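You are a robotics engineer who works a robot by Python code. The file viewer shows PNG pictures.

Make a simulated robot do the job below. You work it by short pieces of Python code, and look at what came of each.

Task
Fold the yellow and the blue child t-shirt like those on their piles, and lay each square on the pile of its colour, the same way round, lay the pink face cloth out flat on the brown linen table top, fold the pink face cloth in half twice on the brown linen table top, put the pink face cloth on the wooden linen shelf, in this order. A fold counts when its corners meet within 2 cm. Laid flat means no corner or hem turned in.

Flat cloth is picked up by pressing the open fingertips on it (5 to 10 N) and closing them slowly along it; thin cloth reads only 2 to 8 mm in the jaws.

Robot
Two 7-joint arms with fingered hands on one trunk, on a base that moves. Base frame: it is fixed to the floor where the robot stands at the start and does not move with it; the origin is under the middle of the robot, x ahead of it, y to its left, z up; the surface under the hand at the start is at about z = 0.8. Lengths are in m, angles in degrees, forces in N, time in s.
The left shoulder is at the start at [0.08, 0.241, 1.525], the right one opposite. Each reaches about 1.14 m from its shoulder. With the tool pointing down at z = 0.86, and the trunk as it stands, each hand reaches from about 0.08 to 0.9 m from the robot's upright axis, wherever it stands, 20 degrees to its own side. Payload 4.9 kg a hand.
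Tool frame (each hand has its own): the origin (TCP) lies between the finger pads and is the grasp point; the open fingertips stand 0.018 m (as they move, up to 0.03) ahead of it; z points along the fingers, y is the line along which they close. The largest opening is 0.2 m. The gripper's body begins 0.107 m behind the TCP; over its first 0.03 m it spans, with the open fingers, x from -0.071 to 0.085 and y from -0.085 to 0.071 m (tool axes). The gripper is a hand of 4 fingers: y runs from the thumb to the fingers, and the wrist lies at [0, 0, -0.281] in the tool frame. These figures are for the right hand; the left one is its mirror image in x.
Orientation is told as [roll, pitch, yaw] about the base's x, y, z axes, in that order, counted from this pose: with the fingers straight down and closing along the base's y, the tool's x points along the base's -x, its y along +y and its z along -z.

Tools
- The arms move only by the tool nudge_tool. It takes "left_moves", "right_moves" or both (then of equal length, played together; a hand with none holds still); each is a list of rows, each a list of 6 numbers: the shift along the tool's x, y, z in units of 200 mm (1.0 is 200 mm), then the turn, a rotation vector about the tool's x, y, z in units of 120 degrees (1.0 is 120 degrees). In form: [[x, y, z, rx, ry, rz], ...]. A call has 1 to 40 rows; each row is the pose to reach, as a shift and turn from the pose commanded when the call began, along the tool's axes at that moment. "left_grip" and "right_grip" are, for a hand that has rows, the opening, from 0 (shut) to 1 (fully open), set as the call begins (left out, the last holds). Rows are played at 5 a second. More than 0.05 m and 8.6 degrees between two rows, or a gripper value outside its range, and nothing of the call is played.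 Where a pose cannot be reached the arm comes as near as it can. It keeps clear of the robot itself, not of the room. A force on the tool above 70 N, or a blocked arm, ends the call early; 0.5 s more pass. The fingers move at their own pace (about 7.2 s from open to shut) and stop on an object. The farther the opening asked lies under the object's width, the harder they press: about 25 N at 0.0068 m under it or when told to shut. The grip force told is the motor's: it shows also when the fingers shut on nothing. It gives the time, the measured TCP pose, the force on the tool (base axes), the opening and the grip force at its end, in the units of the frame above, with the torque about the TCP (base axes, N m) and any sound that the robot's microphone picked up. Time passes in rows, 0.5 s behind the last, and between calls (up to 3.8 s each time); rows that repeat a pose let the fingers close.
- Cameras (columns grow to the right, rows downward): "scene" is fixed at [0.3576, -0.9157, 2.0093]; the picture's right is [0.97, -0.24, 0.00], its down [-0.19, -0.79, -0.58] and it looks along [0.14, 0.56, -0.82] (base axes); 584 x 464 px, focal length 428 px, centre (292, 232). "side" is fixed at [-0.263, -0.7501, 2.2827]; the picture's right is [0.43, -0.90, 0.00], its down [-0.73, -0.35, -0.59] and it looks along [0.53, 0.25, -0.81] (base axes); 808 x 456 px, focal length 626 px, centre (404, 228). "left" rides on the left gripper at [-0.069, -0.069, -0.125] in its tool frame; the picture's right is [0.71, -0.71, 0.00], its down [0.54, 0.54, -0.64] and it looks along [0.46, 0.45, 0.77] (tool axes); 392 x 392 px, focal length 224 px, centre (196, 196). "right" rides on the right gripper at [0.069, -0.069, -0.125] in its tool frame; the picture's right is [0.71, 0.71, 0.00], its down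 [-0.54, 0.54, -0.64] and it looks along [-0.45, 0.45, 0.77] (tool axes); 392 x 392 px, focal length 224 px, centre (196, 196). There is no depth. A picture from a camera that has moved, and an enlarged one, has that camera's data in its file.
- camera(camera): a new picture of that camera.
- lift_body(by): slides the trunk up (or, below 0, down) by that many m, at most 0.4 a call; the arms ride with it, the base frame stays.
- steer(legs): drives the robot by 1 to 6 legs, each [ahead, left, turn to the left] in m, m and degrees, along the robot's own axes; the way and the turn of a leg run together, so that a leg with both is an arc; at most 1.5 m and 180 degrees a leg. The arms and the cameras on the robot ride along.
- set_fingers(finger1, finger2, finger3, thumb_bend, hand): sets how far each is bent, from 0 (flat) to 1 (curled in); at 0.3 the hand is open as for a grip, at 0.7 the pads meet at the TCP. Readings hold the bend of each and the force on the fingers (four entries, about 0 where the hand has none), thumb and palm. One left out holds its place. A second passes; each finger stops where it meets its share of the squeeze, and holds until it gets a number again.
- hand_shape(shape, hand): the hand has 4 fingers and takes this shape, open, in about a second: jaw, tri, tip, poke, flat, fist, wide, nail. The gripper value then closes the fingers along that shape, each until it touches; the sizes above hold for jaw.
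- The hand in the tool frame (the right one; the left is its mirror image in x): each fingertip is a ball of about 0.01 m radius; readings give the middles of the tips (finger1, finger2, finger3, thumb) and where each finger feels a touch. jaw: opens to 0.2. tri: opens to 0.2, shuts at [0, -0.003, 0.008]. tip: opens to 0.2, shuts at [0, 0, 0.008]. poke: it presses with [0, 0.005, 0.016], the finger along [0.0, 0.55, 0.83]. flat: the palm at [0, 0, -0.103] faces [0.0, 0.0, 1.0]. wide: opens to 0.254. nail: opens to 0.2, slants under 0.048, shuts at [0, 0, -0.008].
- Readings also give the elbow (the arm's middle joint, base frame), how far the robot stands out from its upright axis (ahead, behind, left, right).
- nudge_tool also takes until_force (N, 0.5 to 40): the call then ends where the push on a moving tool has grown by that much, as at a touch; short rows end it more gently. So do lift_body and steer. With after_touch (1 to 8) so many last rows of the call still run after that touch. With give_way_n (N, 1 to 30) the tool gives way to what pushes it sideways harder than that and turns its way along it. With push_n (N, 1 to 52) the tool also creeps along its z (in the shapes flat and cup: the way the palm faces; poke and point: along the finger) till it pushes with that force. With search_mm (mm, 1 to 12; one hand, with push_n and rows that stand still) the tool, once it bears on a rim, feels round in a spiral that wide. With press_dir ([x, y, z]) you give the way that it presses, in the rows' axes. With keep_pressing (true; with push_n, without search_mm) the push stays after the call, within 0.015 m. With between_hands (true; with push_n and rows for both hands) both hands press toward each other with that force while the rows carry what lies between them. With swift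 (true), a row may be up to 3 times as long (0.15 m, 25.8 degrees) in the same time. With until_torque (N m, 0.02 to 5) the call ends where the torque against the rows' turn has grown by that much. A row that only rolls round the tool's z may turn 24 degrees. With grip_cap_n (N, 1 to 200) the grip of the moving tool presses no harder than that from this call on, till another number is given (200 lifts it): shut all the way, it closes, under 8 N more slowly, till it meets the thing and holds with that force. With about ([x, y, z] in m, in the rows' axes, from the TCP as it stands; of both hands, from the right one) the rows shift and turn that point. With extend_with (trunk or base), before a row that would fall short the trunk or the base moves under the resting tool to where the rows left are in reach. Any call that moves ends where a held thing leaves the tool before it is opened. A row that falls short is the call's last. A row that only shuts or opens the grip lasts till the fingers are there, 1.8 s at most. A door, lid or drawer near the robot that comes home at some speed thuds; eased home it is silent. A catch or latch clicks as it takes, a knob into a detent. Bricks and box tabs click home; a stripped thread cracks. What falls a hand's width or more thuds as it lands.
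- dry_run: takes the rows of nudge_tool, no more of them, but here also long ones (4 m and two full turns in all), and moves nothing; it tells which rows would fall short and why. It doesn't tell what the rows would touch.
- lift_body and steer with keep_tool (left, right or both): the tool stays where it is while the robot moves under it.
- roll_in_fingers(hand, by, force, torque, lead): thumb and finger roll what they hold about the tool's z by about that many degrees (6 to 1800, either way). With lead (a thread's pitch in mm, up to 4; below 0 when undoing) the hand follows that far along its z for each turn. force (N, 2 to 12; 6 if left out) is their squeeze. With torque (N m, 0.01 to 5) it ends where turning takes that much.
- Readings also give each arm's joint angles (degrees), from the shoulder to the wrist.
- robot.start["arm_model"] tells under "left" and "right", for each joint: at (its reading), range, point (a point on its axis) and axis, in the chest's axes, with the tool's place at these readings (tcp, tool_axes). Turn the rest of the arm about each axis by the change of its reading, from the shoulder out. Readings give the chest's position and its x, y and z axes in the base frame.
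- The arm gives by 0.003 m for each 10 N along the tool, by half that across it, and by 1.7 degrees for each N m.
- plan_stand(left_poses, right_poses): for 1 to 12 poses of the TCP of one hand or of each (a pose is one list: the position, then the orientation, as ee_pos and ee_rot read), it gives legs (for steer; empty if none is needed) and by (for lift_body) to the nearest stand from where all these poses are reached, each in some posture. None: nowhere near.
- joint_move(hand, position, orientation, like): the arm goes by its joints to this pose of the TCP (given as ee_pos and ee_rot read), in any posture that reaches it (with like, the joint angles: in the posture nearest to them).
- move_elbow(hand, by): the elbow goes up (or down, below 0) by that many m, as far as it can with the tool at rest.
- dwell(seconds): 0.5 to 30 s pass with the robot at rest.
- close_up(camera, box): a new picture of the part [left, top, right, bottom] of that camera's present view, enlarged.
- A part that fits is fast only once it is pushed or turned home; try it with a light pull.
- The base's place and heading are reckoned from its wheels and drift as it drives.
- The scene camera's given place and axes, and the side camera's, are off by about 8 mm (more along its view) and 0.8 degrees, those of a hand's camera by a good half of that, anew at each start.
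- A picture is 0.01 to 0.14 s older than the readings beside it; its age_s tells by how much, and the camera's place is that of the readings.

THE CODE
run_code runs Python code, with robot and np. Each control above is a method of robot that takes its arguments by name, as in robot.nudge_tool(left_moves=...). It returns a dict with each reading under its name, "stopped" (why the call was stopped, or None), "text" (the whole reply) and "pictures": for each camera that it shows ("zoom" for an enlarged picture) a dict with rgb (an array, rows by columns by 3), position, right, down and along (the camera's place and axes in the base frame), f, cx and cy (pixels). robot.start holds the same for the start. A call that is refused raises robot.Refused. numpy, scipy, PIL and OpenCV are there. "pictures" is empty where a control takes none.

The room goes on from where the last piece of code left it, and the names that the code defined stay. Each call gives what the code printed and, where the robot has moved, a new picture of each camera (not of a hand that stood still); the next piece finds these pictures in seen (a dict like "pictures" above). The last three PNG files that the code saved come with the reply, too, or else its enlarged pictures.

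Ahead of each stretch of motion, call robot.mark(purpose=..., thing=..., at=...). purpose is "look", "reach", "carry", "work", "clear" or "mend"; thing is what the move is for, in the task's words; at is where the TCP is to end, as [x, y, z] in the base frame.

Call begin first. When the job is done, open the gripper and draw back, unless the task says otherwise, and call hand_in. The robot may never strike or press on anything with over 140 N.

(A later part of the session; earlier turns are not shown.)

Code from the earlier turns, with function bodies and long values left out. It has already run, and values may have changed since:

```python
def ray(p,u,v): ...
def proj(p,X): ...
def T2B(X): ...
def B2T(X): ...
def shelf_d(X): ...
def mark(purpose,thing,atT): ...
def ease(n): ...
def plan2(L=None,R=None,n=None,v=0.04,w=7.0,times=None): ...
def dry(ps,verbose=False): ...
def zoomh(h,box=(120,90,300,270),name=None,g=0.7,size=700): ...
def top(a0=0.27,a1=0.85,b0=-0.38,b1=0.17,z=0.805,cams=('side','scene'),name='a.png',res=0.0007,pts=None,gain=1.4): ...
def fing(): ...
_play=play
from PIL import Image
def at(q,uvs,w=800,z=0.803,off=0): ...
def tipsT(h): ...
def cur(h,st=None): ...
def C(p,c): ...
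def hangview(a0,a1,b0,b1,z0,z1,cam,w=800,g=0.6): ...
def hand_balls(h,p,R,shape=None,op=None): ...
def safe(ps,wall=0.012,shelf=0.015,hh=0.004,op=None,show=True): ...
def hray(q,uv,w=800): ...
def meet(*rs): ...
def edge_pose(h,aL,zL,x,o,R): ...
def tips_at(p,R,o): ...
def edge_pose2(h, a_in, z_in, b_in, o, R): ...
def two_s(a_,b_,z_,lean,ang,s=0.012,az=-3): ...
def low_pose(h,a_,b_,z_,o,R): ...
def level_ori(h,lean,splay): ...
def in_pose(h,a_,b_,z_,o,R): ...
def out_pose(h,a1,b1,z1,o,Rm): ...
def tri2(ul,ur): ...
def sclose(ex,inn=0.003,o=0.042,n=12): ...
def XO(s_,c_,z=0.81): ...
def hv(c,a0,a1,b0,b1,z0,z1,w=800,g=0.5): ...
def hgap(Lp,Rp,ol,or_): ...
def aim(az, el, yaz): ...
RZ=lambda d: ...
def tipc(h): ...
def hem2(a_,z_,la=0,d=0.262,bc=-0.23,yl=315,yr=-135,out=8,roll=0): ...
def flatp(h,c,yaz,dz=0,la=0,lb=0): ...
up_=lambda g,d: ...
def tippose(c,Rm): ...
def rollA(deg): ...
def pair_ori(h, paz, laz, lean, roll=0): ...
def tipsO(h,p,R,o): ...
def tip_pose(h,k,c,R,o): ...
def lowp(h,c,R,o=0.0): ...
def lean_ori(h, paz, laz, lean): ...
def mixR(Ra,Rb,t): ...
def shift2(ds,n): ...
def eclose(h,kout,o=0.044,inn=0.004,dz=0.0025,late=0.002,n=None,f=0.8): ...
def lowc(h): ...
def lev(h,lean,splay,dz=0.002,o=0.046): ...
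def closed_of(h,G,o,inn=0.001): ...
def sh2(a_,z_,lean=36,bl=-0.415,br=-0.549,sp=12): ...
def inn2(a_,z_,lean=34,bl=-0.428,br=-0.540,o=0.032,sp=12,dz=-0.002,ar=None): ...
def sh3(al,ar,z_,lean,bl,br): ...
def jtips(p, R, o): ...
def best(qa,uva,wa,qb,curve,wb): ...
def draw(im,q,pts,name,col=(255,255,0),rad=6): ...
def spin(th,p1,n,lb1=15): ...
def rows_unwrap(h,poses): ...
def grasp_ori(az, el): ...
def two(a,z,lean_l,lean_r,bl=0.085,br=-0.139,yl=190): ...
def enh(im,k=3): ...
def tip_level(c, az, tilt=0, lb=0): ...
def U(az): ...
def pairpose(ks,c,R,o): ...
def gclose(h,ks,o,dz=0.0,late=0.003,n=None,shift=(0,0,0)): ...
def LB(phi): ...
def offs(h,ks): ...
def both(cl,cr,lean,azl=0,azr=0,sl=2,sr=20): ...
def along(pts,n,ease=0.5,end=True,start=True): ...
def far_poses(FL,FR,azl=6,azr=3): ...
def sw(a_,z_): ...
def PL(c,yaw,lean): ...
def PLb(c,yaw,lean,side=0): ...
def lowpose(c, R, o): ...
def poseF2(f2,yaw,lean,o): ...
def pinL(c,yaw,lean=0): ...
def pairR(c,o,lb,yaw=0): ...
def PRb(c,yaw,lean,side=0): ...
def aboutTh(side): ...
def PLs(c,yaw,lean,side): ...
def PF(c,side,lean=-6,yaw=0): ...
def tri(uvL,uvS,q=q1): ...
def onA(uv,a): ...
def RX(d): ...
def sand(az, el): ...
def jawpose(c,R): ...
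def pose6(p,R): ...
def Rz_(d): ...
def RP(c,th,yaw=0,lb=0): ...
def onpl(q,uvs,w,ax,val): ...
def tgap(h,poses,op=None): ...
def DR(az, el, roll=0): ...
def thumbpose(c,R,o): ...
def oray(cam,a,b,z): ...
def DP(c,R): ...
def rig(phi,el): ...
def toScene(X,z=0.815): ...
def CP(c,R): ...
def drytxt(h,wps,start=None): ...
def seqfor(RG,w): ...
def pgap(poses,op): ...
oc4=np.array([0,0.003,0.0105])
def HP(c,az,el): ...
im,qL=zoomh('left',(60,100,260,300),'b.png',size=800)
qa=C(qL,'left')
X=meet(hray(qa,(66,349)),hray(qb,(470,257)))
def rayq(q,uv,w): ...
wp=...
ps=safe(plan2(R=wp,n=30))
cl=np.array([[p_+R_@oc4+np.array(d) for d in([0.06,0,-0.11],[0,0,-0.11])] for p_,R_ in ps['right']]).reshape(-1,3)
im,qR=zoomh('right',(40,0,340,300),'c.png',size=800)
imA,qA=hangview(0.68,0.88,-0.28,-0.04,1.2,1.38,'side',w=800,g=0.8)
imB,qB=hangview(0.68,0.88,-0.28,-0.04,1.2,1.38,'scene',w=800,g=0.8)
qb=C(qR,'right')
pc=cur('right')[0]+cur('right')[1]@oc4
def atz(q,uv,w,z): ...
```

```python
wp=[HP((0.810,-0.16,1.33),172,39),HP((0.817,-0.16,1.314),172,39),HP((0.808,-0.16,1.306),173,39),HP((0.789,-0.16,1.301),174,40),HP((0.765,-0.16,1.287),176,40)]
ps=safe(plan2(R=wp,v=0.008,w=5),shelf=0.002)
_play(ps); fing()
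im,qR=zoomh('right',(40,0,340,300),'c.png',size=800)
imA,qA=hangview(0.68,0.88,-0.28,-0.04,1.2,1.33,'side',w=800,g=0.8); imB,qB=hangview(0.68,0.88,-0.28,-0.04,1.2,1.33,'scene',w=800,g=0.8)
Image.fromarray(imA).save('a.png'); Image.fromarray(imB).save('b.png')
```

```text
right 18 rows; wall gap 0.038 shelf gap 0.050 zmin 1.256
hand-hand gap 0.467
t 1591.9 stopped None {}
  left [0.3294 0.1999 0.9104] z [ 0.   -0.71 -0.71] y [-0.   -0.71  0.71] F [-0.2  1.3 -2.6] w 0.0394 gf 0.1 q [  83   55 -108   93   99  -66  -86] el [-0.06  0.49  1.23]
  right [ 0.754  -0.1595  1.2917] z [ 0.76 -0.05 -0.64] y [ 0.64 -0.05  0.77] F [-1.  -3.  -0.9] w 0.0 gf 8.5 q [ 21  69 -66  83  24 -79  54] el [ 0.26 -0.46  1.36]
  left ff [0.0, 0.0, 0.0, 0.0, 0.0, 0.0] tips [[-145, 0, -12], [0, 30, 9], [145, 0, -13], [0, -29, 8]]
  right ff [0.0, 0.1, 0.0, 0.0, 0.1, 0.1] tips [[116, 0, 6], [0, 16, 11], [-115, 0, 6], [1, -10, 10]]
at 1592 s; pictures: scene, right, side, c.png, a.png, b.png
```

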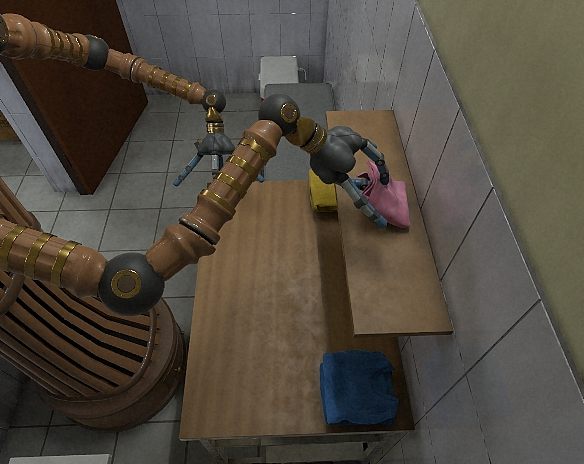

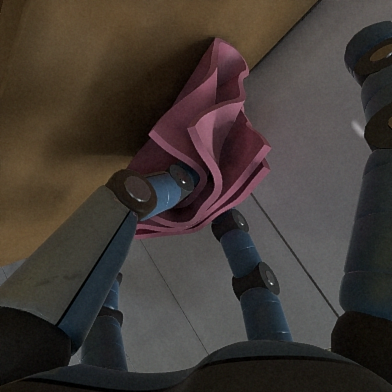

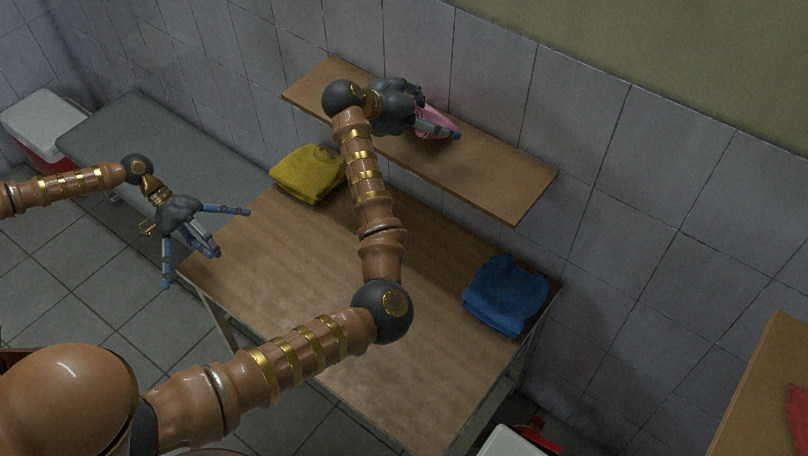

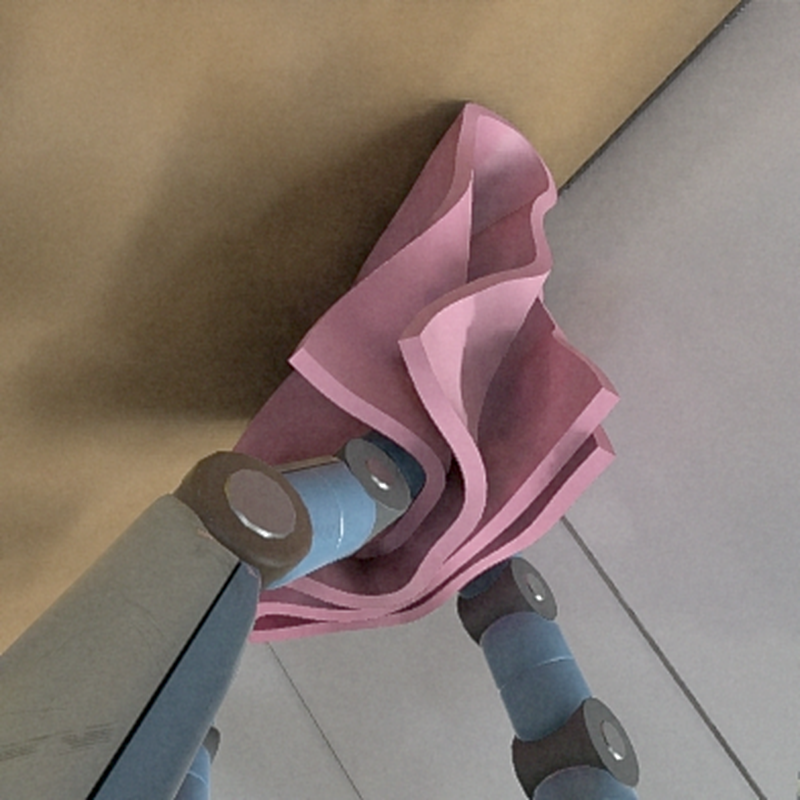

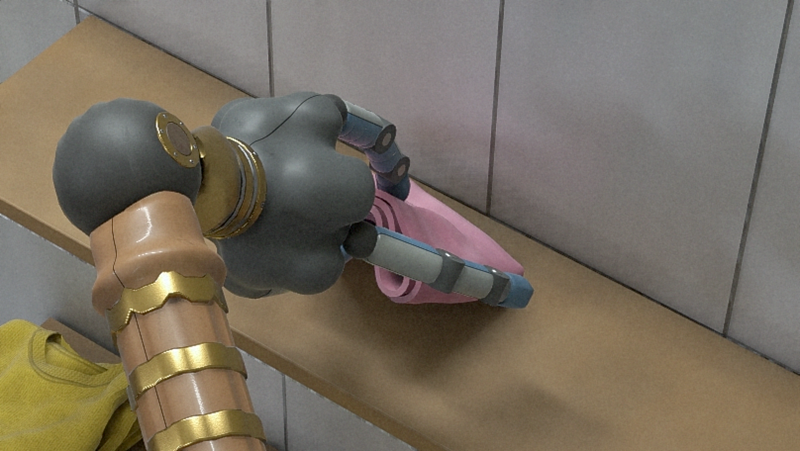

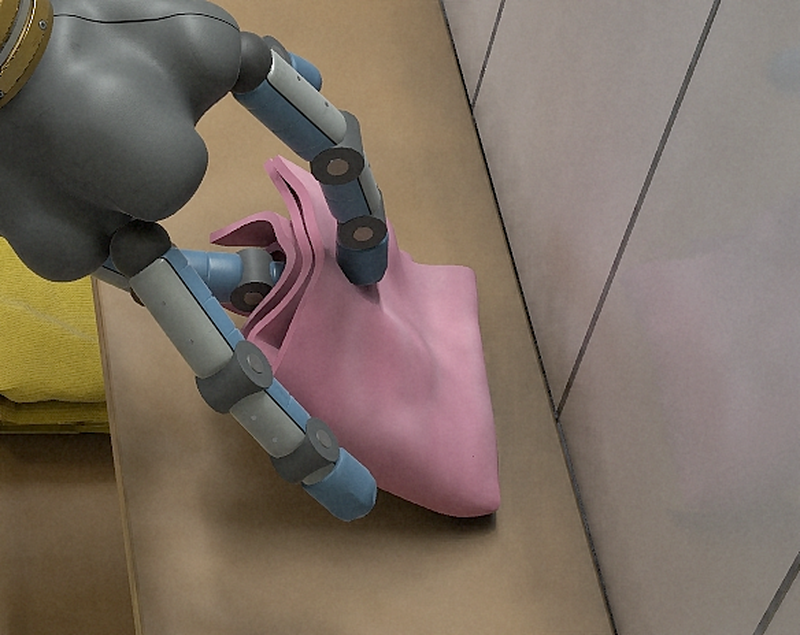

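```python
qb=C(qR,'right'); pc=cur('right')[0]+cur('right')[1]@oc4; print('pinch',pc.round(4),'cam',B2T(qb['position']).round(3))
im2,qB2=hangview(0.70,0.80,-0.20,-0.08,1.22,1.31,'scene',w=800,g=0.6); Image.fromarray(im2).save('b.png')
print('second',meet(hray(qb,(405,341)),rayq(qB,(211,240),800)))
print('top',meet(hray(qb,(614,450)),rayq(qB,(278,155),800)),'third',meet(hray(qb,(619,396)),rayq(qB,(267,166),800)))
o,d=hray(qb,(292,360))
for t in(0.10,0.11,0.12,0.13,0.14,0.15): X=o+d*t; print(t,X.round(3),(X-pc).round(3),round(np.linalg.norm(X-pc),3),(proj(qB,T2B([X]))*800/qB['rgb'].shape[1]).round(0))
print('lower loop',at(qb,[(467,101)],800,1.205),at(qb,[(540,150)],800,1.215),'closed',atz(qB,(498,510),800,1.215),'upper nose',atz(qB,(475,270),800,1.235))
```

```text
pinch [ 0.7639 -0.1602  1.2872] cam [ 0.622 -0.081  1.316]
second (array([ 0.7171, -0.1201,  1.2717]), [0.0004, 0.0004])
top (array([ 0.7426, -0.1072,  1.3082]), [0.0005, 0.0005]) third (array([ 0.7404, -0.1015,  1.2991]), [0.0016, 0.0016])
0.1 [ 0.697 -0.129  1.27 ] [-0.067  0.031 -0.018] 0.076 [[167. 258.]]
0.11 [ 0.704 -0.134  1.265] [-0.059  0.026 -0.022] 0.069 [[184. 274.]]
0.12 [ 0.712 -0.139  1.26 ] [-0.052  0.021 -0.027] 0.062 [[202. 289.]]
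0.13 [ 0.719 -0.144  1.256] [-0.045  0.017 -0.031] 0.057 [[219. 304.]]
0.14 [ 0.727 -0.148  1.251] [-0.037  0.012 -0.036] 0.053 [[236. 319.]]
0.15 [ 0.734 -0.153  1.247] [-0.03   0.007 -0.041] 0.051 [[253. 333.]]
lower loop [[ 0.7864 -0.0939  1.205 ]] [[ 0.8165 -0.0886  1.215 ]] closed [ 0.8342 -0.2291  1.215 ] upper nose [ 0.8432 -0.1078  1.235 ]
at 1592 s; pictures: b.png
```

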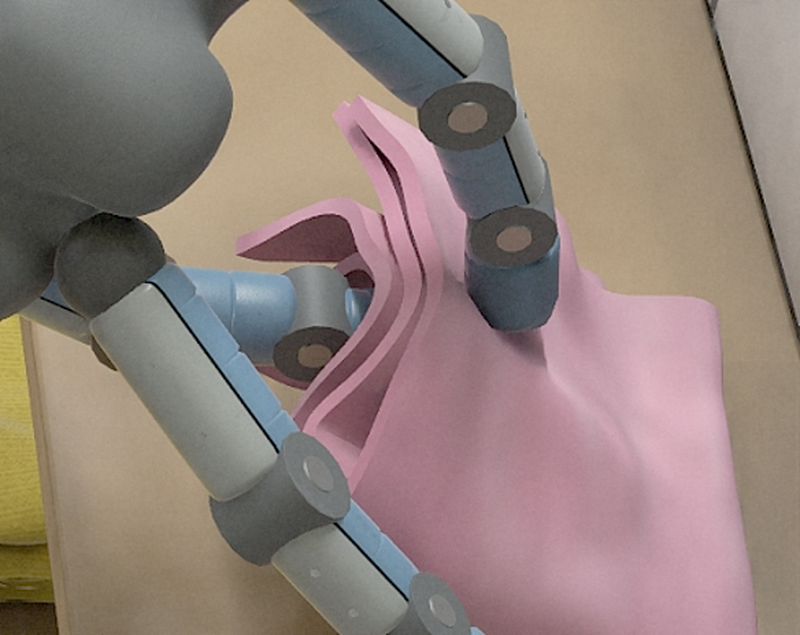

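```python
wp=[HP((0.742,-0.158,1.277),178,45),HP((0.724,-0.156,1.263),180,50)]
ps=safe(plan2(R=wp,n=9),shelf=0.002)
_play(ps)
im,qR=zoomh('right',(40,0,340,300),'c.png',size=800)
imA,qA=hangview(0.68,0.88,-0.28,-0.04,1.2,1.33,'side',w=800,g=0.8); imB,qB=hangview(0.67,0.86,-0.25,-0.06,1.2,1.29,'scene',w=800,g=0.7)
Image.fromarray(imA).save('a.png'); Image.fromarray(imB).save('b.png')
```

```text
right 9 rows; wall gap 0.092 shelf gap 0.034 zmin 1.240
hand-hand gap 0.453
t 1594.6 stopped None {}
  left [0.3294 0.2    0.9103] z [ 0.   -0.71 -0.71] y [-0.   -0.71  0.71] F [-0.2  1.4 -2.6] w 0.0394 gf 0.0 q [  83   55 -108   93   99  -66  -86] el [-0.06  0.49  1.23]
  right [ 0.7155 -0.1568  1.2689] z [ 0.64  0.   -0.76] y [ 0.76 -0.    0.64] F [-0.7 -1.   0.6] w 0.0 gf 7.8 q [ 22  69 -65  84  34 -85  49] el [ 0.26 -0.47  1.36]
at 1595 s; pictures: scene, right, side, c.png, a.png, b.png
```

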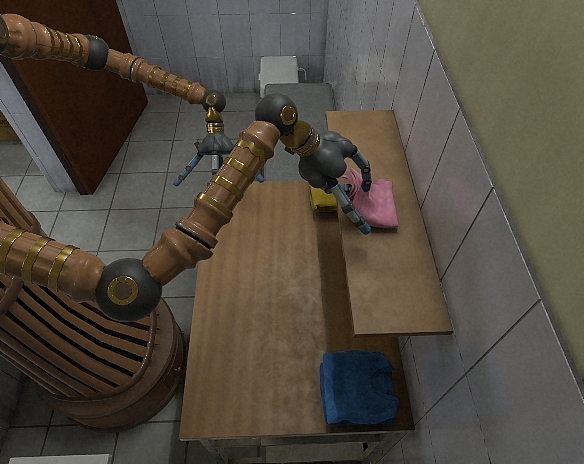

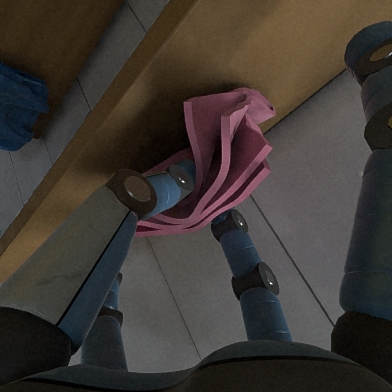

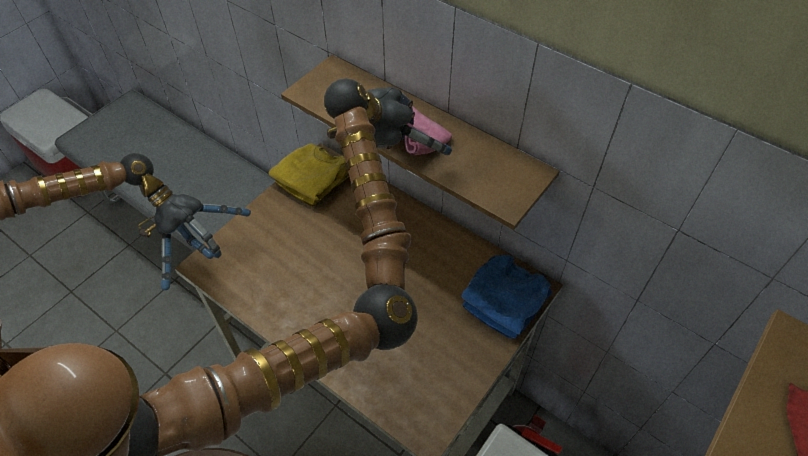

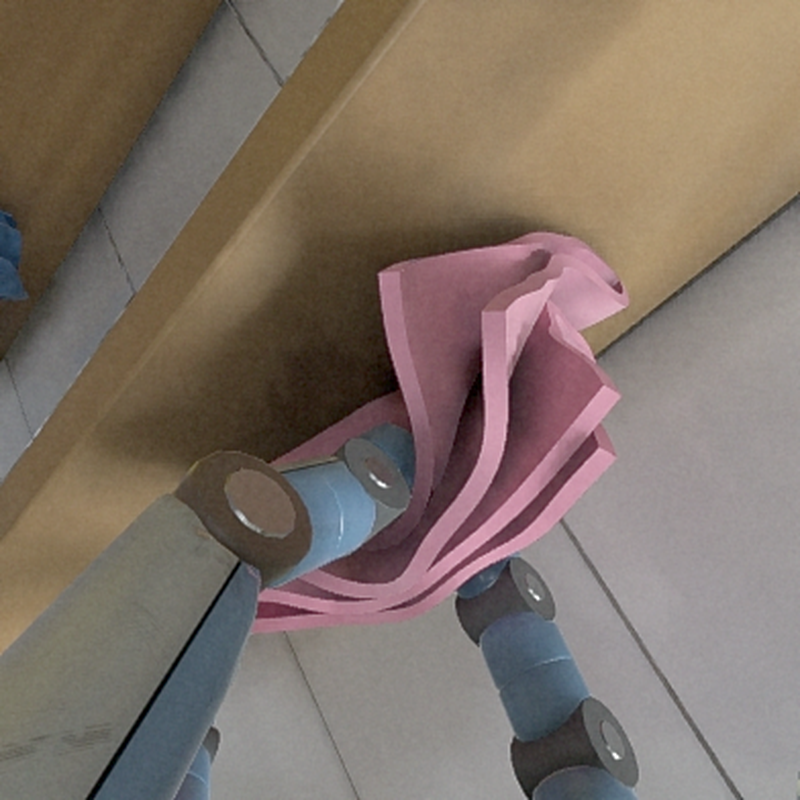

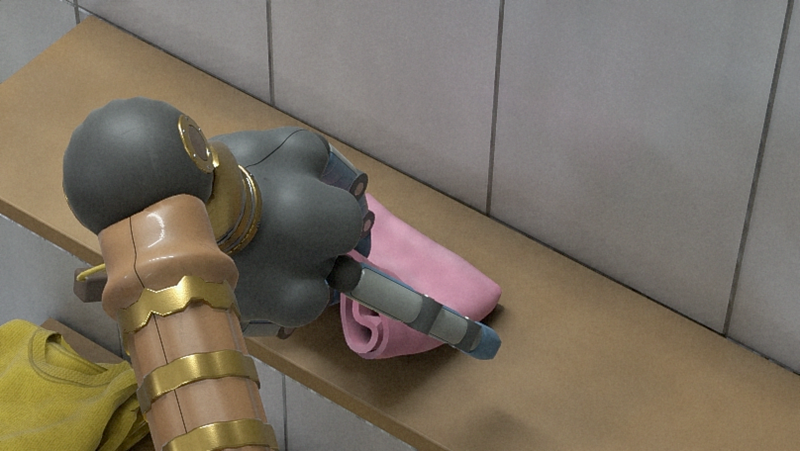

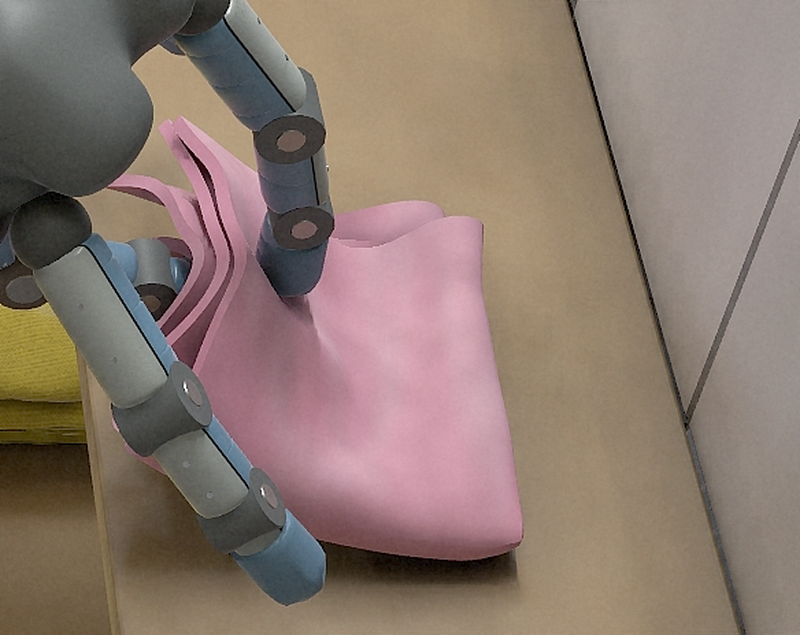

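```python
qb=C(qR,'right'); pc=cur('right')[0]+cur('right')[1]@oc4; print('pinch',pc.round(4),'cam',B2T(qb['position']).round(3))
print('top',meet(hray(qb,(614,450)),rayq(qB,(180,118),800)),'third',meet(hray(qb,(619,394)),rayq(qB,(162,126),800)))
for nm,uv in(('bottom',(380,272)),('second',(484,311))):
  o,d=hray(qb,uv)
  for t in(0.08,0.09,0.10,0.11,0.12,0.13): X=o+d*t; print(nm,t,X.round(3),(X-pc).round(3),round(np.linalg.norm(X-pc),3),(proj(qB,T2B([X]))*800/qB['rgb'].shape[1]).round(0))
print('lower nose',meet(hray(qb,(628,296)),rayq(qB,(443,208),800)),'upper nose',atz(qB,(483,222),800,1.238),'closed',atz(qB,(521,540),800,1.218), meet(rayq(qB,(521,540),800),rayq(qA,(500,292),800)))
print('crease hem end',meet(rayq(qB,(150,465),800),rayq(qA,(372,357),800)))
```

```text
pinch [ 0.7246 -0.1568  1.2628] cam [ 0.584 -0.088  1.316]
top (array([ 0.7029, -0.1058,  1.2875]), [0.0, 0.0]) third (array([ 0.699 , -0.0995,  1.2793]), [0.0011, 0.0011])
bottom 0.08 [ 0.644 -0.108  1.266] [-0.081  0.049  0.004] 0.095 [[ -6. 172.]]
bottom 0.09 [ 0.651 -0.11   1.26 ] [-0.073  0.047 -0.003] 0.087 [[ 16. 191.]]
bottom 0.1 [ 0.659 -0.113  1.254] [-0.066  0.044 -0.009] 0.08 [[ 38. 209.]]
bottom 0.11 [ 0.666 -0.115  1.248] [-0.058  0.042 -0.015] 0.073 [[ 59. 226.]]
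bottom 0.12 [ 0.674 -0.117  1.241] [-0.051  0.039 -0.021] 0.068 [[ 81. 244.]]
bottom 0.13 [ 0.681 -0.12   1.235] [-0.044  0.037 -0.028] 0.063 [[102. 262.]]
second 0.08 [ 0.652 -0.102  1.276] [-0.073  0.055  0.013] 0.092 [[ 20. 138.]]
second 0.09 [ 0.66  -0.103  1.271] [-0.064  0.054  0.008] 0.084 [[ 44. 153.]]
second 0.1 [ 0.669 -0.105  1.265] [-0.056  0.052  0.003] 0.076 [[ 69. 167.]]
second 0.11 [ 0.677 -0.107  1.26 ] [-0.047  0.05  -0.002] 0.069 [[ 94. 180.]]
second 0.12 [ 0.686 -0.108  1.255] [-0.039  0.049 -0.008] 0.063 [[118. 194.]]
second 0.13 [ 0.694 -0.11   1.25 ] [-0.03   0.047 -0.013] 0.057 [[143. 208.]]
lower nose (array([ 0.8039, -0.0862,  1.2205]), [0.0008, 0.0008]) upper nose [ 0.8108 -0.1084  1.238 ] closed [ 0.806  -0.2278  1.218 ] (array([ 0.8069, -0.2258,  1.2152]), [0.0001, 0.0001])
crease hem end (array([ 0.6885, -0.2045,  1.2343]), [0.0018, 0.0018])
at 1595 s; pictures: none, as the robot has not moved
```

```python
wp=[HP((0.713,-0.159,1.248),180,49),HP((0.709,-0.163,1.231),180,46)]
ps=safe(plan2(R=wp,n=8),shelf=0.0)
_play(ps); print(tipsT('right'))
im,qR=zoomh('right',(40,30,340,330),'c.png',size=800)
imA,qA=hangview(0.66,0.88,-0.28,-0.04,1.2,1.30,'side',w=800,g=0.8); imB,qB=hangview(0.65,0.86,-0.25,-0.06,1.2,1.27,'scene',w=800,g=0.7)
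Image.fromarray(imA).save('a.png'); Image.fromarray(imB).save('b.png')
```

```text
right 8 rows; wall gap 0.124 shelf gap 0.005 zmin 1.204
hand-hand gap 0.419
t 1596.7 stopped None {}
  left [0.3294 0.2    0.9103] z [ 0.   -0.71 -0.71] y [-0.   -0.71  0.71] F [-0.2  1.3 -2.8] w 0.0394 gf 0.1 q [  83   55 -108   93   99  -66  -85] el [-0.06  0.49  1.23]
  right [ 0.6987 -0.1621  1.2364] z [ 0.69 -0.   -0.72] y [0.72 0.   0.69] F [-2.4 -0.3  0.5] w 0.0 gf 8.0 q [ 25  65 -69  90  28 -82  52] el [ 0.24 -0.49  1.32]
[[ 0.70252818 -0.04573829  1.23139082]
 [ 0.71686793 -0.16197859  1.23835181]
 [ 0.70265293 -0.27753448  1.23275183]
 [ 0.69770866 -0.1625988   1.22178172]]
at 1597 s; pictures: scene, right, side, c.png, a.png, b.png
```

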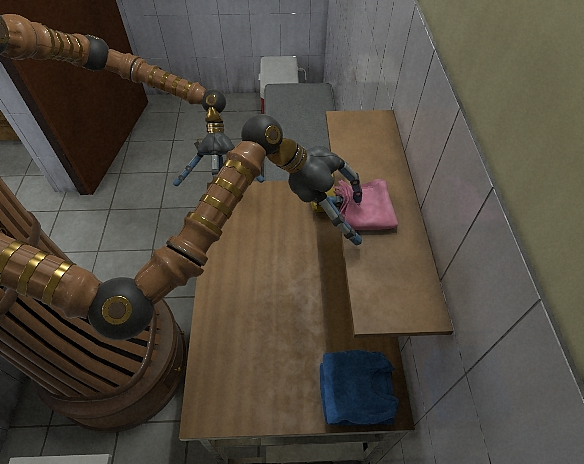

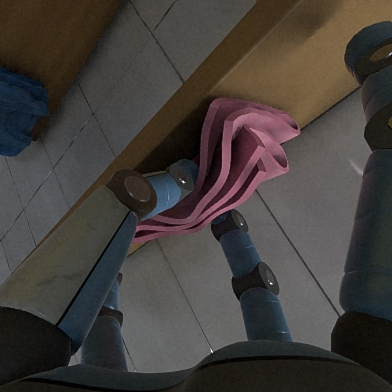

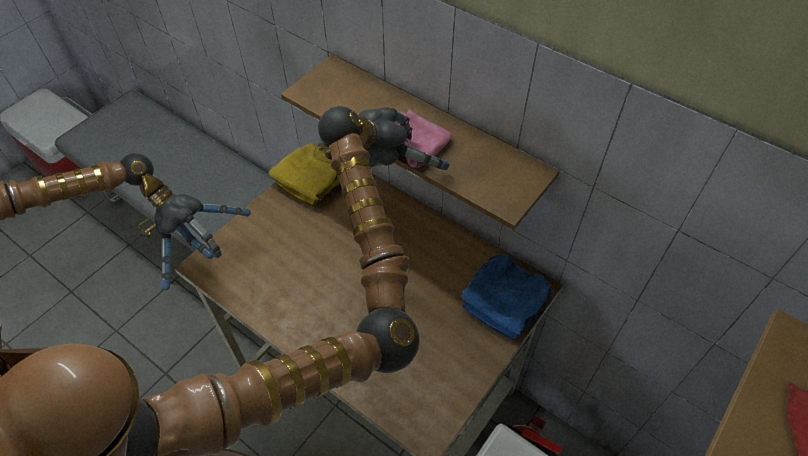

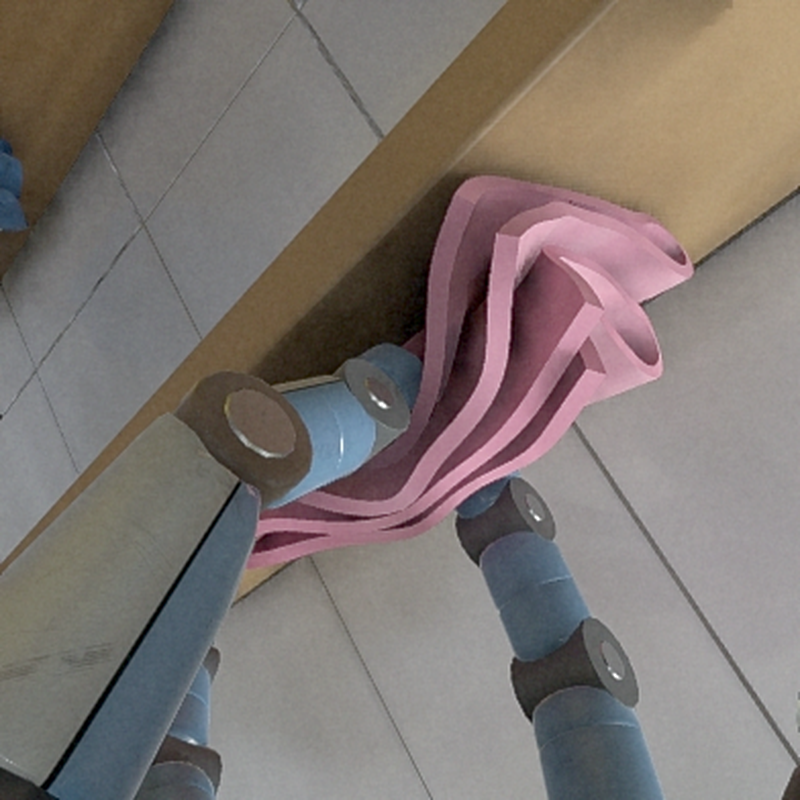

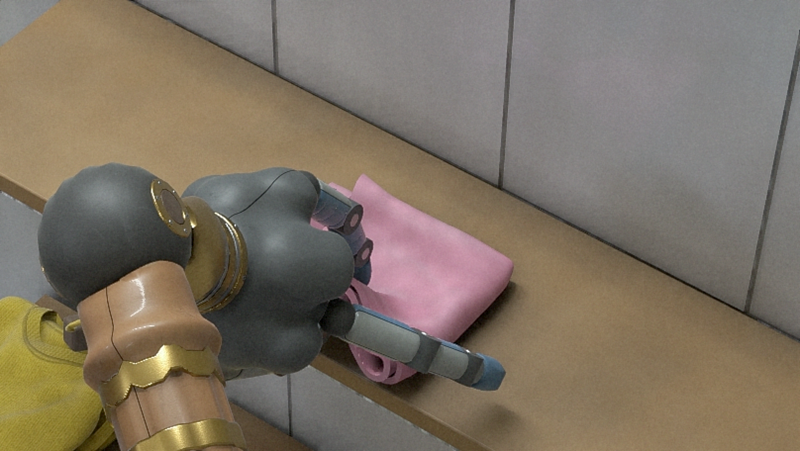

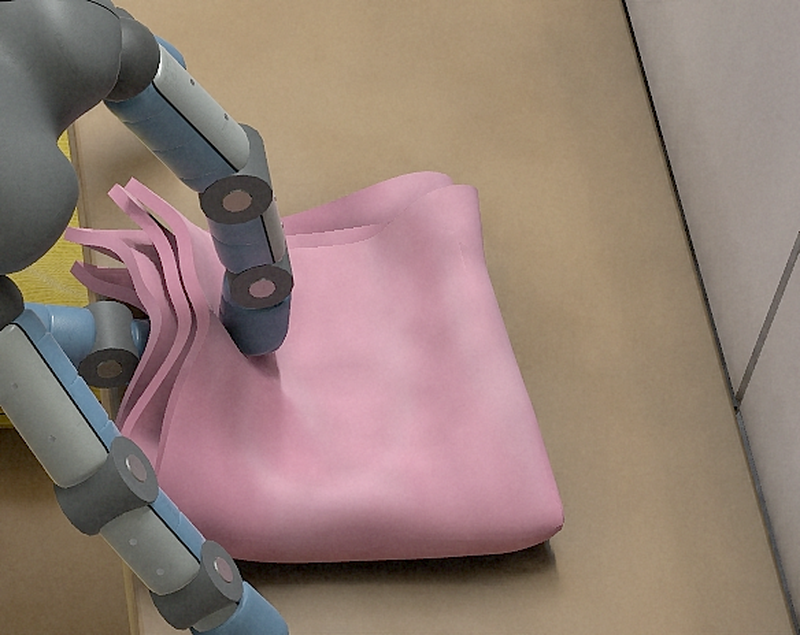

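```python
print('before: closed',atz(qB,(563,525),800,1.216),'upper',atz(qB,(477,187),800,1.238),'lower',atz(qB,(447,175),800,1.218))
ps=safe(plan2(R=[HP((0.730,-0.163,1.229),180,46)],n=7),shelf=0.0)
_play(ps,check=False); print(tipsT('right')[3])
im,qR=zoomh('right',(40,30,340,330),'c.png',size=800)
imB,qB=hangview(0.65,0.86,-0.25,-0.06,1.2,1.27,'scene',w=800,g=0.7); Image.fromarray(imB).save('b.png')
```

```text
before: closed [ 0.8073 -0.2247  1.216 ] upper [ 0.7969 -0.1049  1.238 ] lower [ 0.7947 -0.0806  1.218 ]
right 7 rows; wall gap 0.119 shelf gap -0.004 zmin 1.202
Traceback (most recent call last):
  File "code699", line 2, in <module>
    ps=safe(plan2(R=[HP((0.730,-0.163,1.229),180,46)],n=7),shelf=0.0)
  File "code131", line 19, in safe
    assert w>wall and s>shelf
           ^^^^^^^^^^^^^^^^^^
AssertionError
at 1597 s; pictures: none, as the robot has not moved
```

```python
ps=safe(plan2(R=[HP((0.730,-0.163,1.231),180,52)],n=7),shelf=0.0)
_play(ps); print(tipsT('right')[3])
im,qR=zoomh('right',(40,30,340,330),'c.png',size=800)
imB,qB=hangview(0.65,0.86,-0.25,-0.06,1.2,1.27,'scene',w=800,g=0.7); Image.fromarray(imB).save('b.png')
```

```text
right 7 rows; wall gap 0.114 shelf gap 0.002 zmin 1.205
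hand-hand gap 0.421
t 1598.9 stopped None {}
  left [0.3294 0.1999 0.9103] z [ 0.   -0.71 -0.71] y [-0.   -0.71  0.71] F [-0.3  1.3 -2.6] w 0.0394 gf 0.1 q [  83   55 -108   93   99  -66  -85] el [-0.06  0.49  1.23]
  right [ 0.7218 -0.1634  1.2375] z [ 0.62  0.   -0.79] y [0.79 0.   0.62] F [-3.1 -1.3  0.4] w 0.0 gf 7.8 q [ 22  68 -66  82  34 -83  47] el [ 0.26 -0.47  1.35]
[ 0.7206383  -0.16337473  1.2223288 ]
at 1599 s; pictures: scene, right, side, c.png, b.png
```

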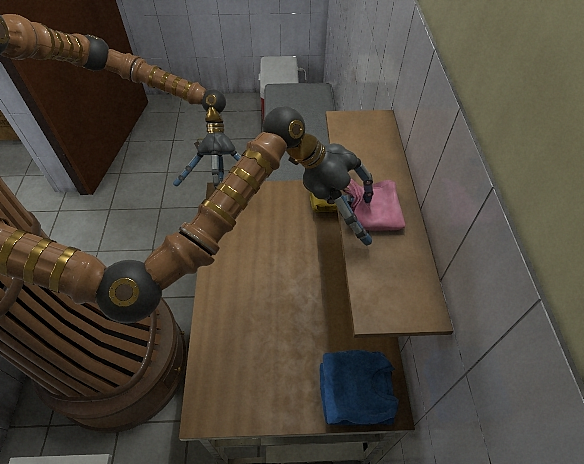

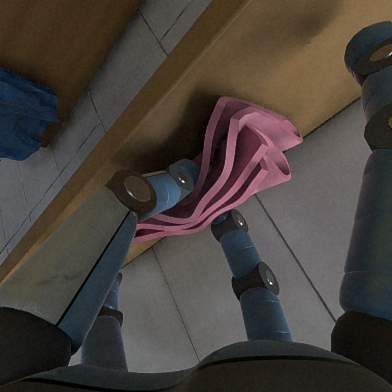

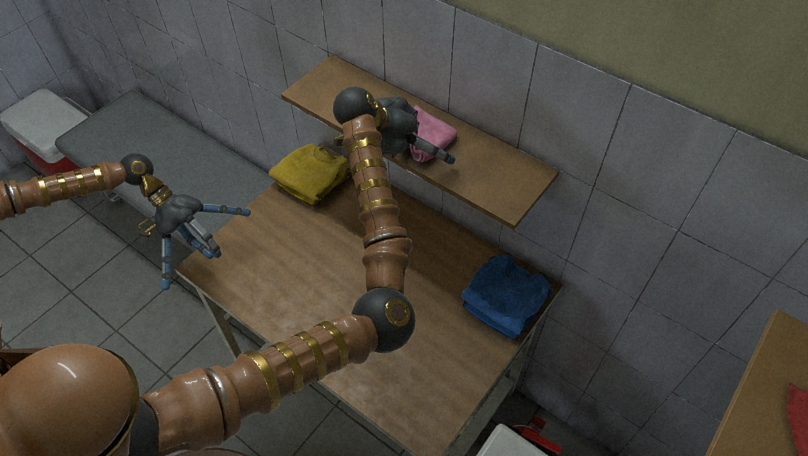

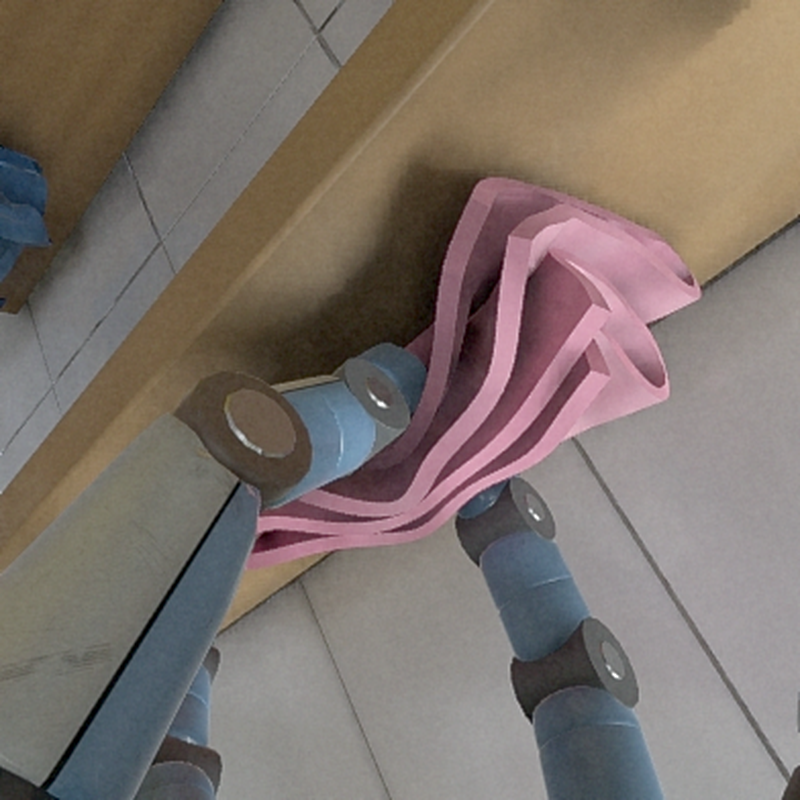

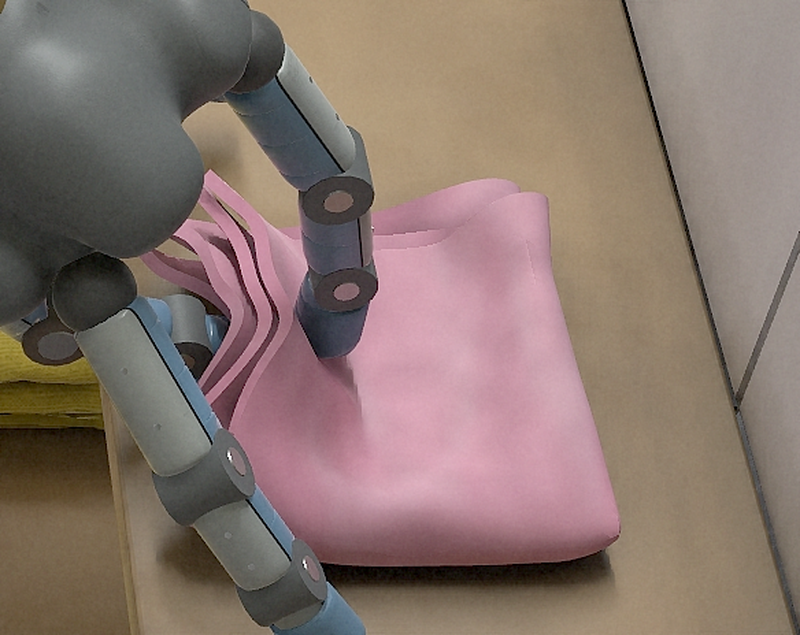

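```python
ps=safe(plan2(R=[HP((0.757,-0.163,1.2315),180,52),HP((0.752,-0.163,1.2315),180,51)],n=10,times=[0.7,1.0]),shelf=0.0)
_play(ps); print(tipsT('right')[3])
im,qR=zoomh('right',(40,30,340,330),'c.png',size=800)
imA,qA=hangview(0.66,0.88,-0.28,-0.04,1.2,1.30,'side',w=800,g=0.8); Image.fromarray(imA).save('a.png')
imB,qB=hangview(0.67,0.88,-0.25,-0.06,1.2,1.27,'scene',w=800,g=0.7); Image.fromarray(imB).save('b.png')
```

```text
right 10 rows; wall gap 0.087 shelf gap 0.003 zmin 1.209
hand-hand gap 0.444
t 1601.2 stopped None {}
  left [0.3293 0.2    0.9103] z [ 0.   -0.71 -0.71] y [-0.   -0.71  0.71] F [-0.4  1.9 -3. ] w 0.0394 gf 0.1 q [  83   55 -108   92   99  -66  -86] el [-0.06  0.49  1.23]
  right [ 0.7431 -0.163   1.2382] z [ 0.63 -0.01 -0.78] y [ 0.78 -0.    0.63] F [-2.3 -2.7 -0.4] w 0.0 gf 7.8 q [ 20  69 -66  77  34 -80  47] el [ 0.26 -0.45  1.36]
[ 0.74204623 -0.16299632  1.2230192 ]
at 1601 s; pictures: scene, right, side, c.png, a.png, b.png
```

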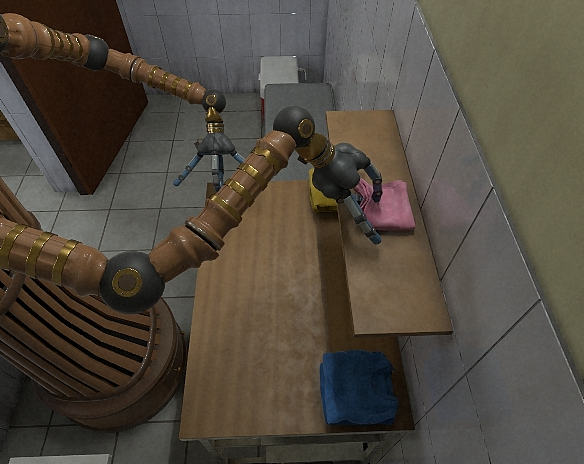

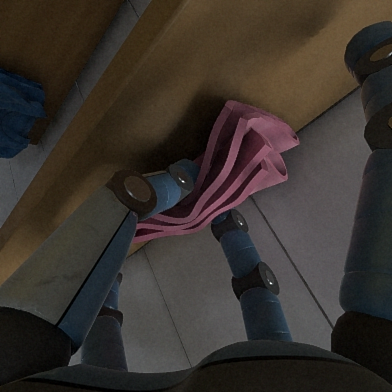

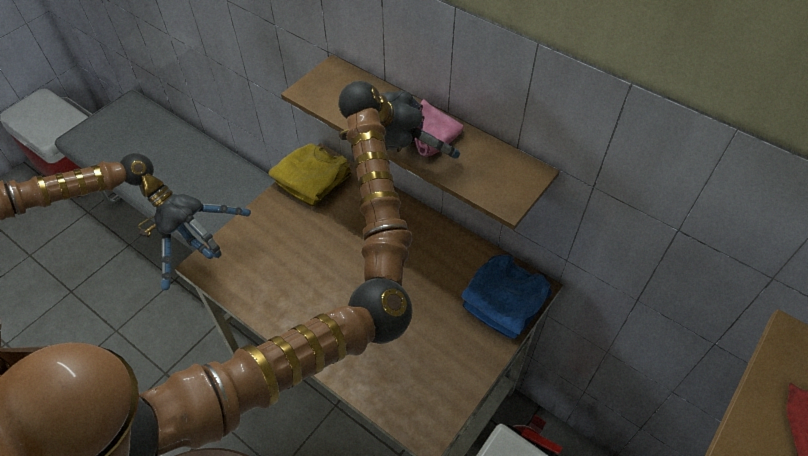

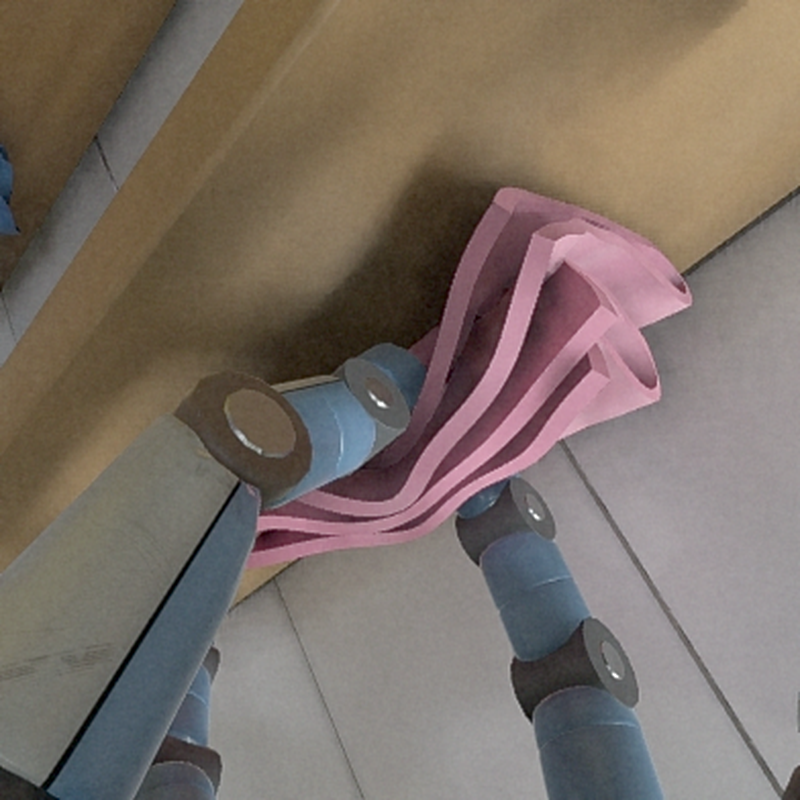

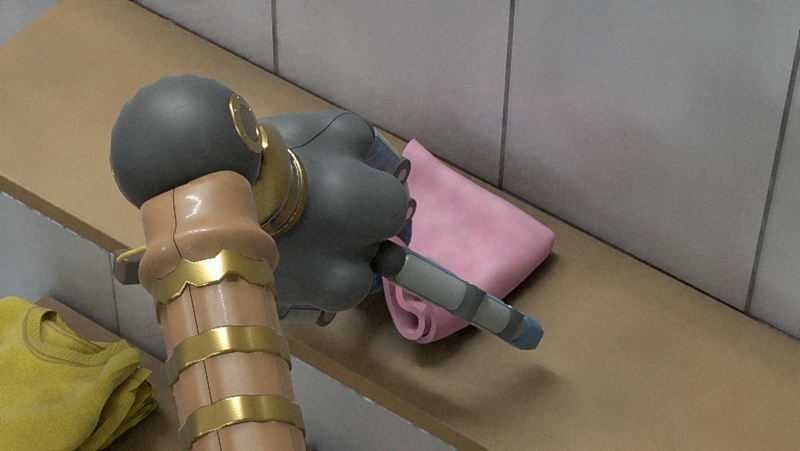

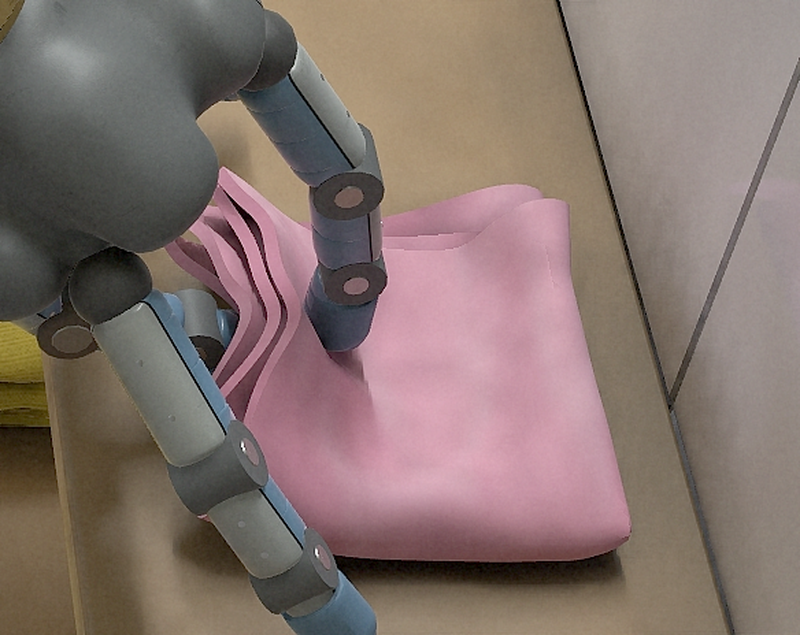

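```python
qb=C(qR,'right')
print('lower nose',meet(hray(qb,(691,298)),rayq(qB,(540,190),800)),'upper nose',meet(hray(qb,(660,395)),rayq(qB,(568,203),800)),meet(rayq(qA,(412,139),800),rayq(qB,(565,201),800)))
t0=tipsT('right')[3]; Rr_=DR(180,52)
rows=[]
for i in range(1,8):
    o=min(0.04,0.004+0.028*max(0,0.2*i-0.05)); rows.append(thumbpose(t0+np.array([0,0,-0.002])*min(1,i/4),Rr_,o))
for e in ease(9): rows.append(thumbpose(t0+np.array([-0.06*e,0,-0.002-0.004*min(1,1.5*e)]),Rr_,0.04))
def sgap(p,R,o):
    P,r=hand_balls('right',p,R,op=o); return (shelf_d(P)-r).min()+0.004
print(np.round([sgap(p,R,min(0.04,0.004+0.028*max(0,0.2*(i+1)-0.05))) for i,(p,R) in enumerate(rows)],3)); print(dry({'right':rows}))
```

```text
lower nose (array([ 0.843 , -0.0933,  1.2225]), [0.0011, 0.0011]) upper nose (array([ 0.842 , -0.1205,  1.2455]), [0.0009, 0.0009]) (array([ 0.8433, -0.1148,  1.2421]), [0.0003, 0.0003])
[0.006 0.005 0.005 0.005 0.006 0.006 0.007 0.006 0.006 0.005 0.004 0.003 0.005 0.005 0.005 0.005]
True
at 1601 s; pictures: scene, side
```

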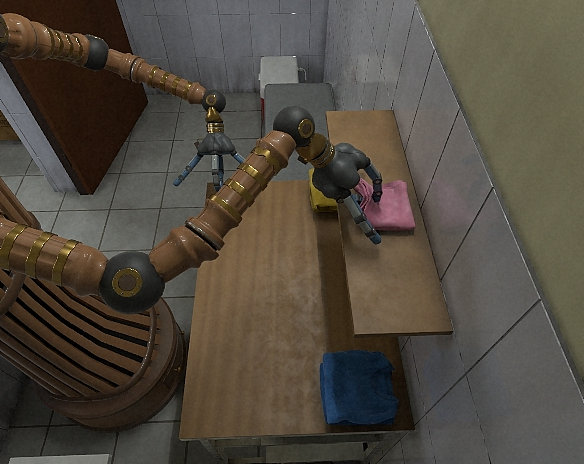

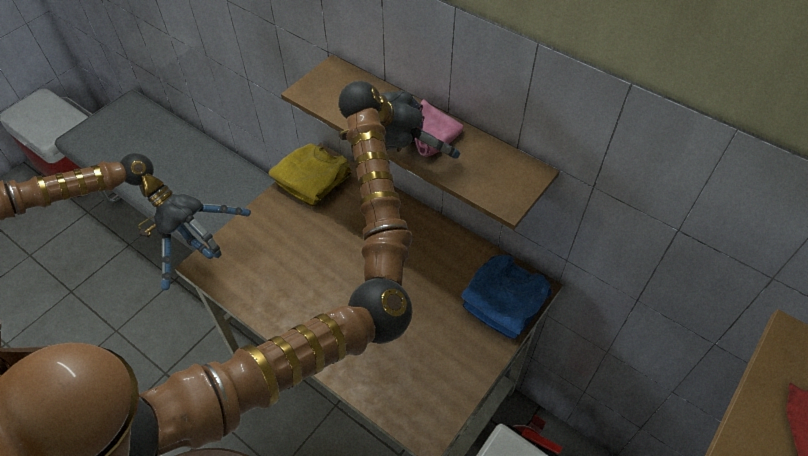

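```python
rows=[]
for i in range(1,8):
    o=min(0.04,0.004+0.028*max(0,0.2*i+0.05)); rows.append(thumbpose(t0+np.array([0,0,-0.001])*min(1,i/4),Rr_,o))
for e in ease(10): rows.append(thumbpose(t0+np.array([-0.062*e,0,-0.001-0.003*min(1,1.5*e)]),Rr_,0.04))
mark('clear','pink face cloth',rows[-1][0]); _play({'right':rows},rg_=0.2,check=False); print(tipsT('right'))
im,qR=zoomh('right',(80,50,340,310),'c.png',size=800)
imA,qA=hangview(0.66,0.88,-0.28,-0.04,1.2,1.30,'side',w=800,g=0.8); Image.fromarray(imA).save('a.png')
imB,qB=hangview(0.67,0.88,-0.25,-0.06,1.2,1.27,'scene',w=800,g=0.7); Image.fromarray(imB).save('b.png')
```

```text
t 1605.0 stopped None {}
  left [0.3294 0.2    0.9103] z [ 0.   -0.71 -0.71] y [-0.   -0.71  0.71] F [-0.4  1.9 -3. ] w 0.0394 gf 0.0 q [  83   55 -108   93   99  -66  -86] el [-0.06  0.49  1.23]
  right [ 0.6982 -0.1631  1.2434] z [ 0.62  0.01 -0.79] y [ 0.79 -0.    0.62] F [-0.7 -0.9 -0.8] w 0.039 gf 0.1 q [ 24  67 -66  87  34 -85  49] el [ 0.25 -0.48  1.34]
[[ 0.68939138 -0.01751757  1.25464812]
 [ 0.726821   -0.16305373  1.25450887]
 [ 0.69062076 -0.31001216  1.2531733 ]
 [ 0.68008004 -0.16354338  1.21785135]]
at 1605 s; pictures: scene, right, side, c.png, a.png, b.png
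```

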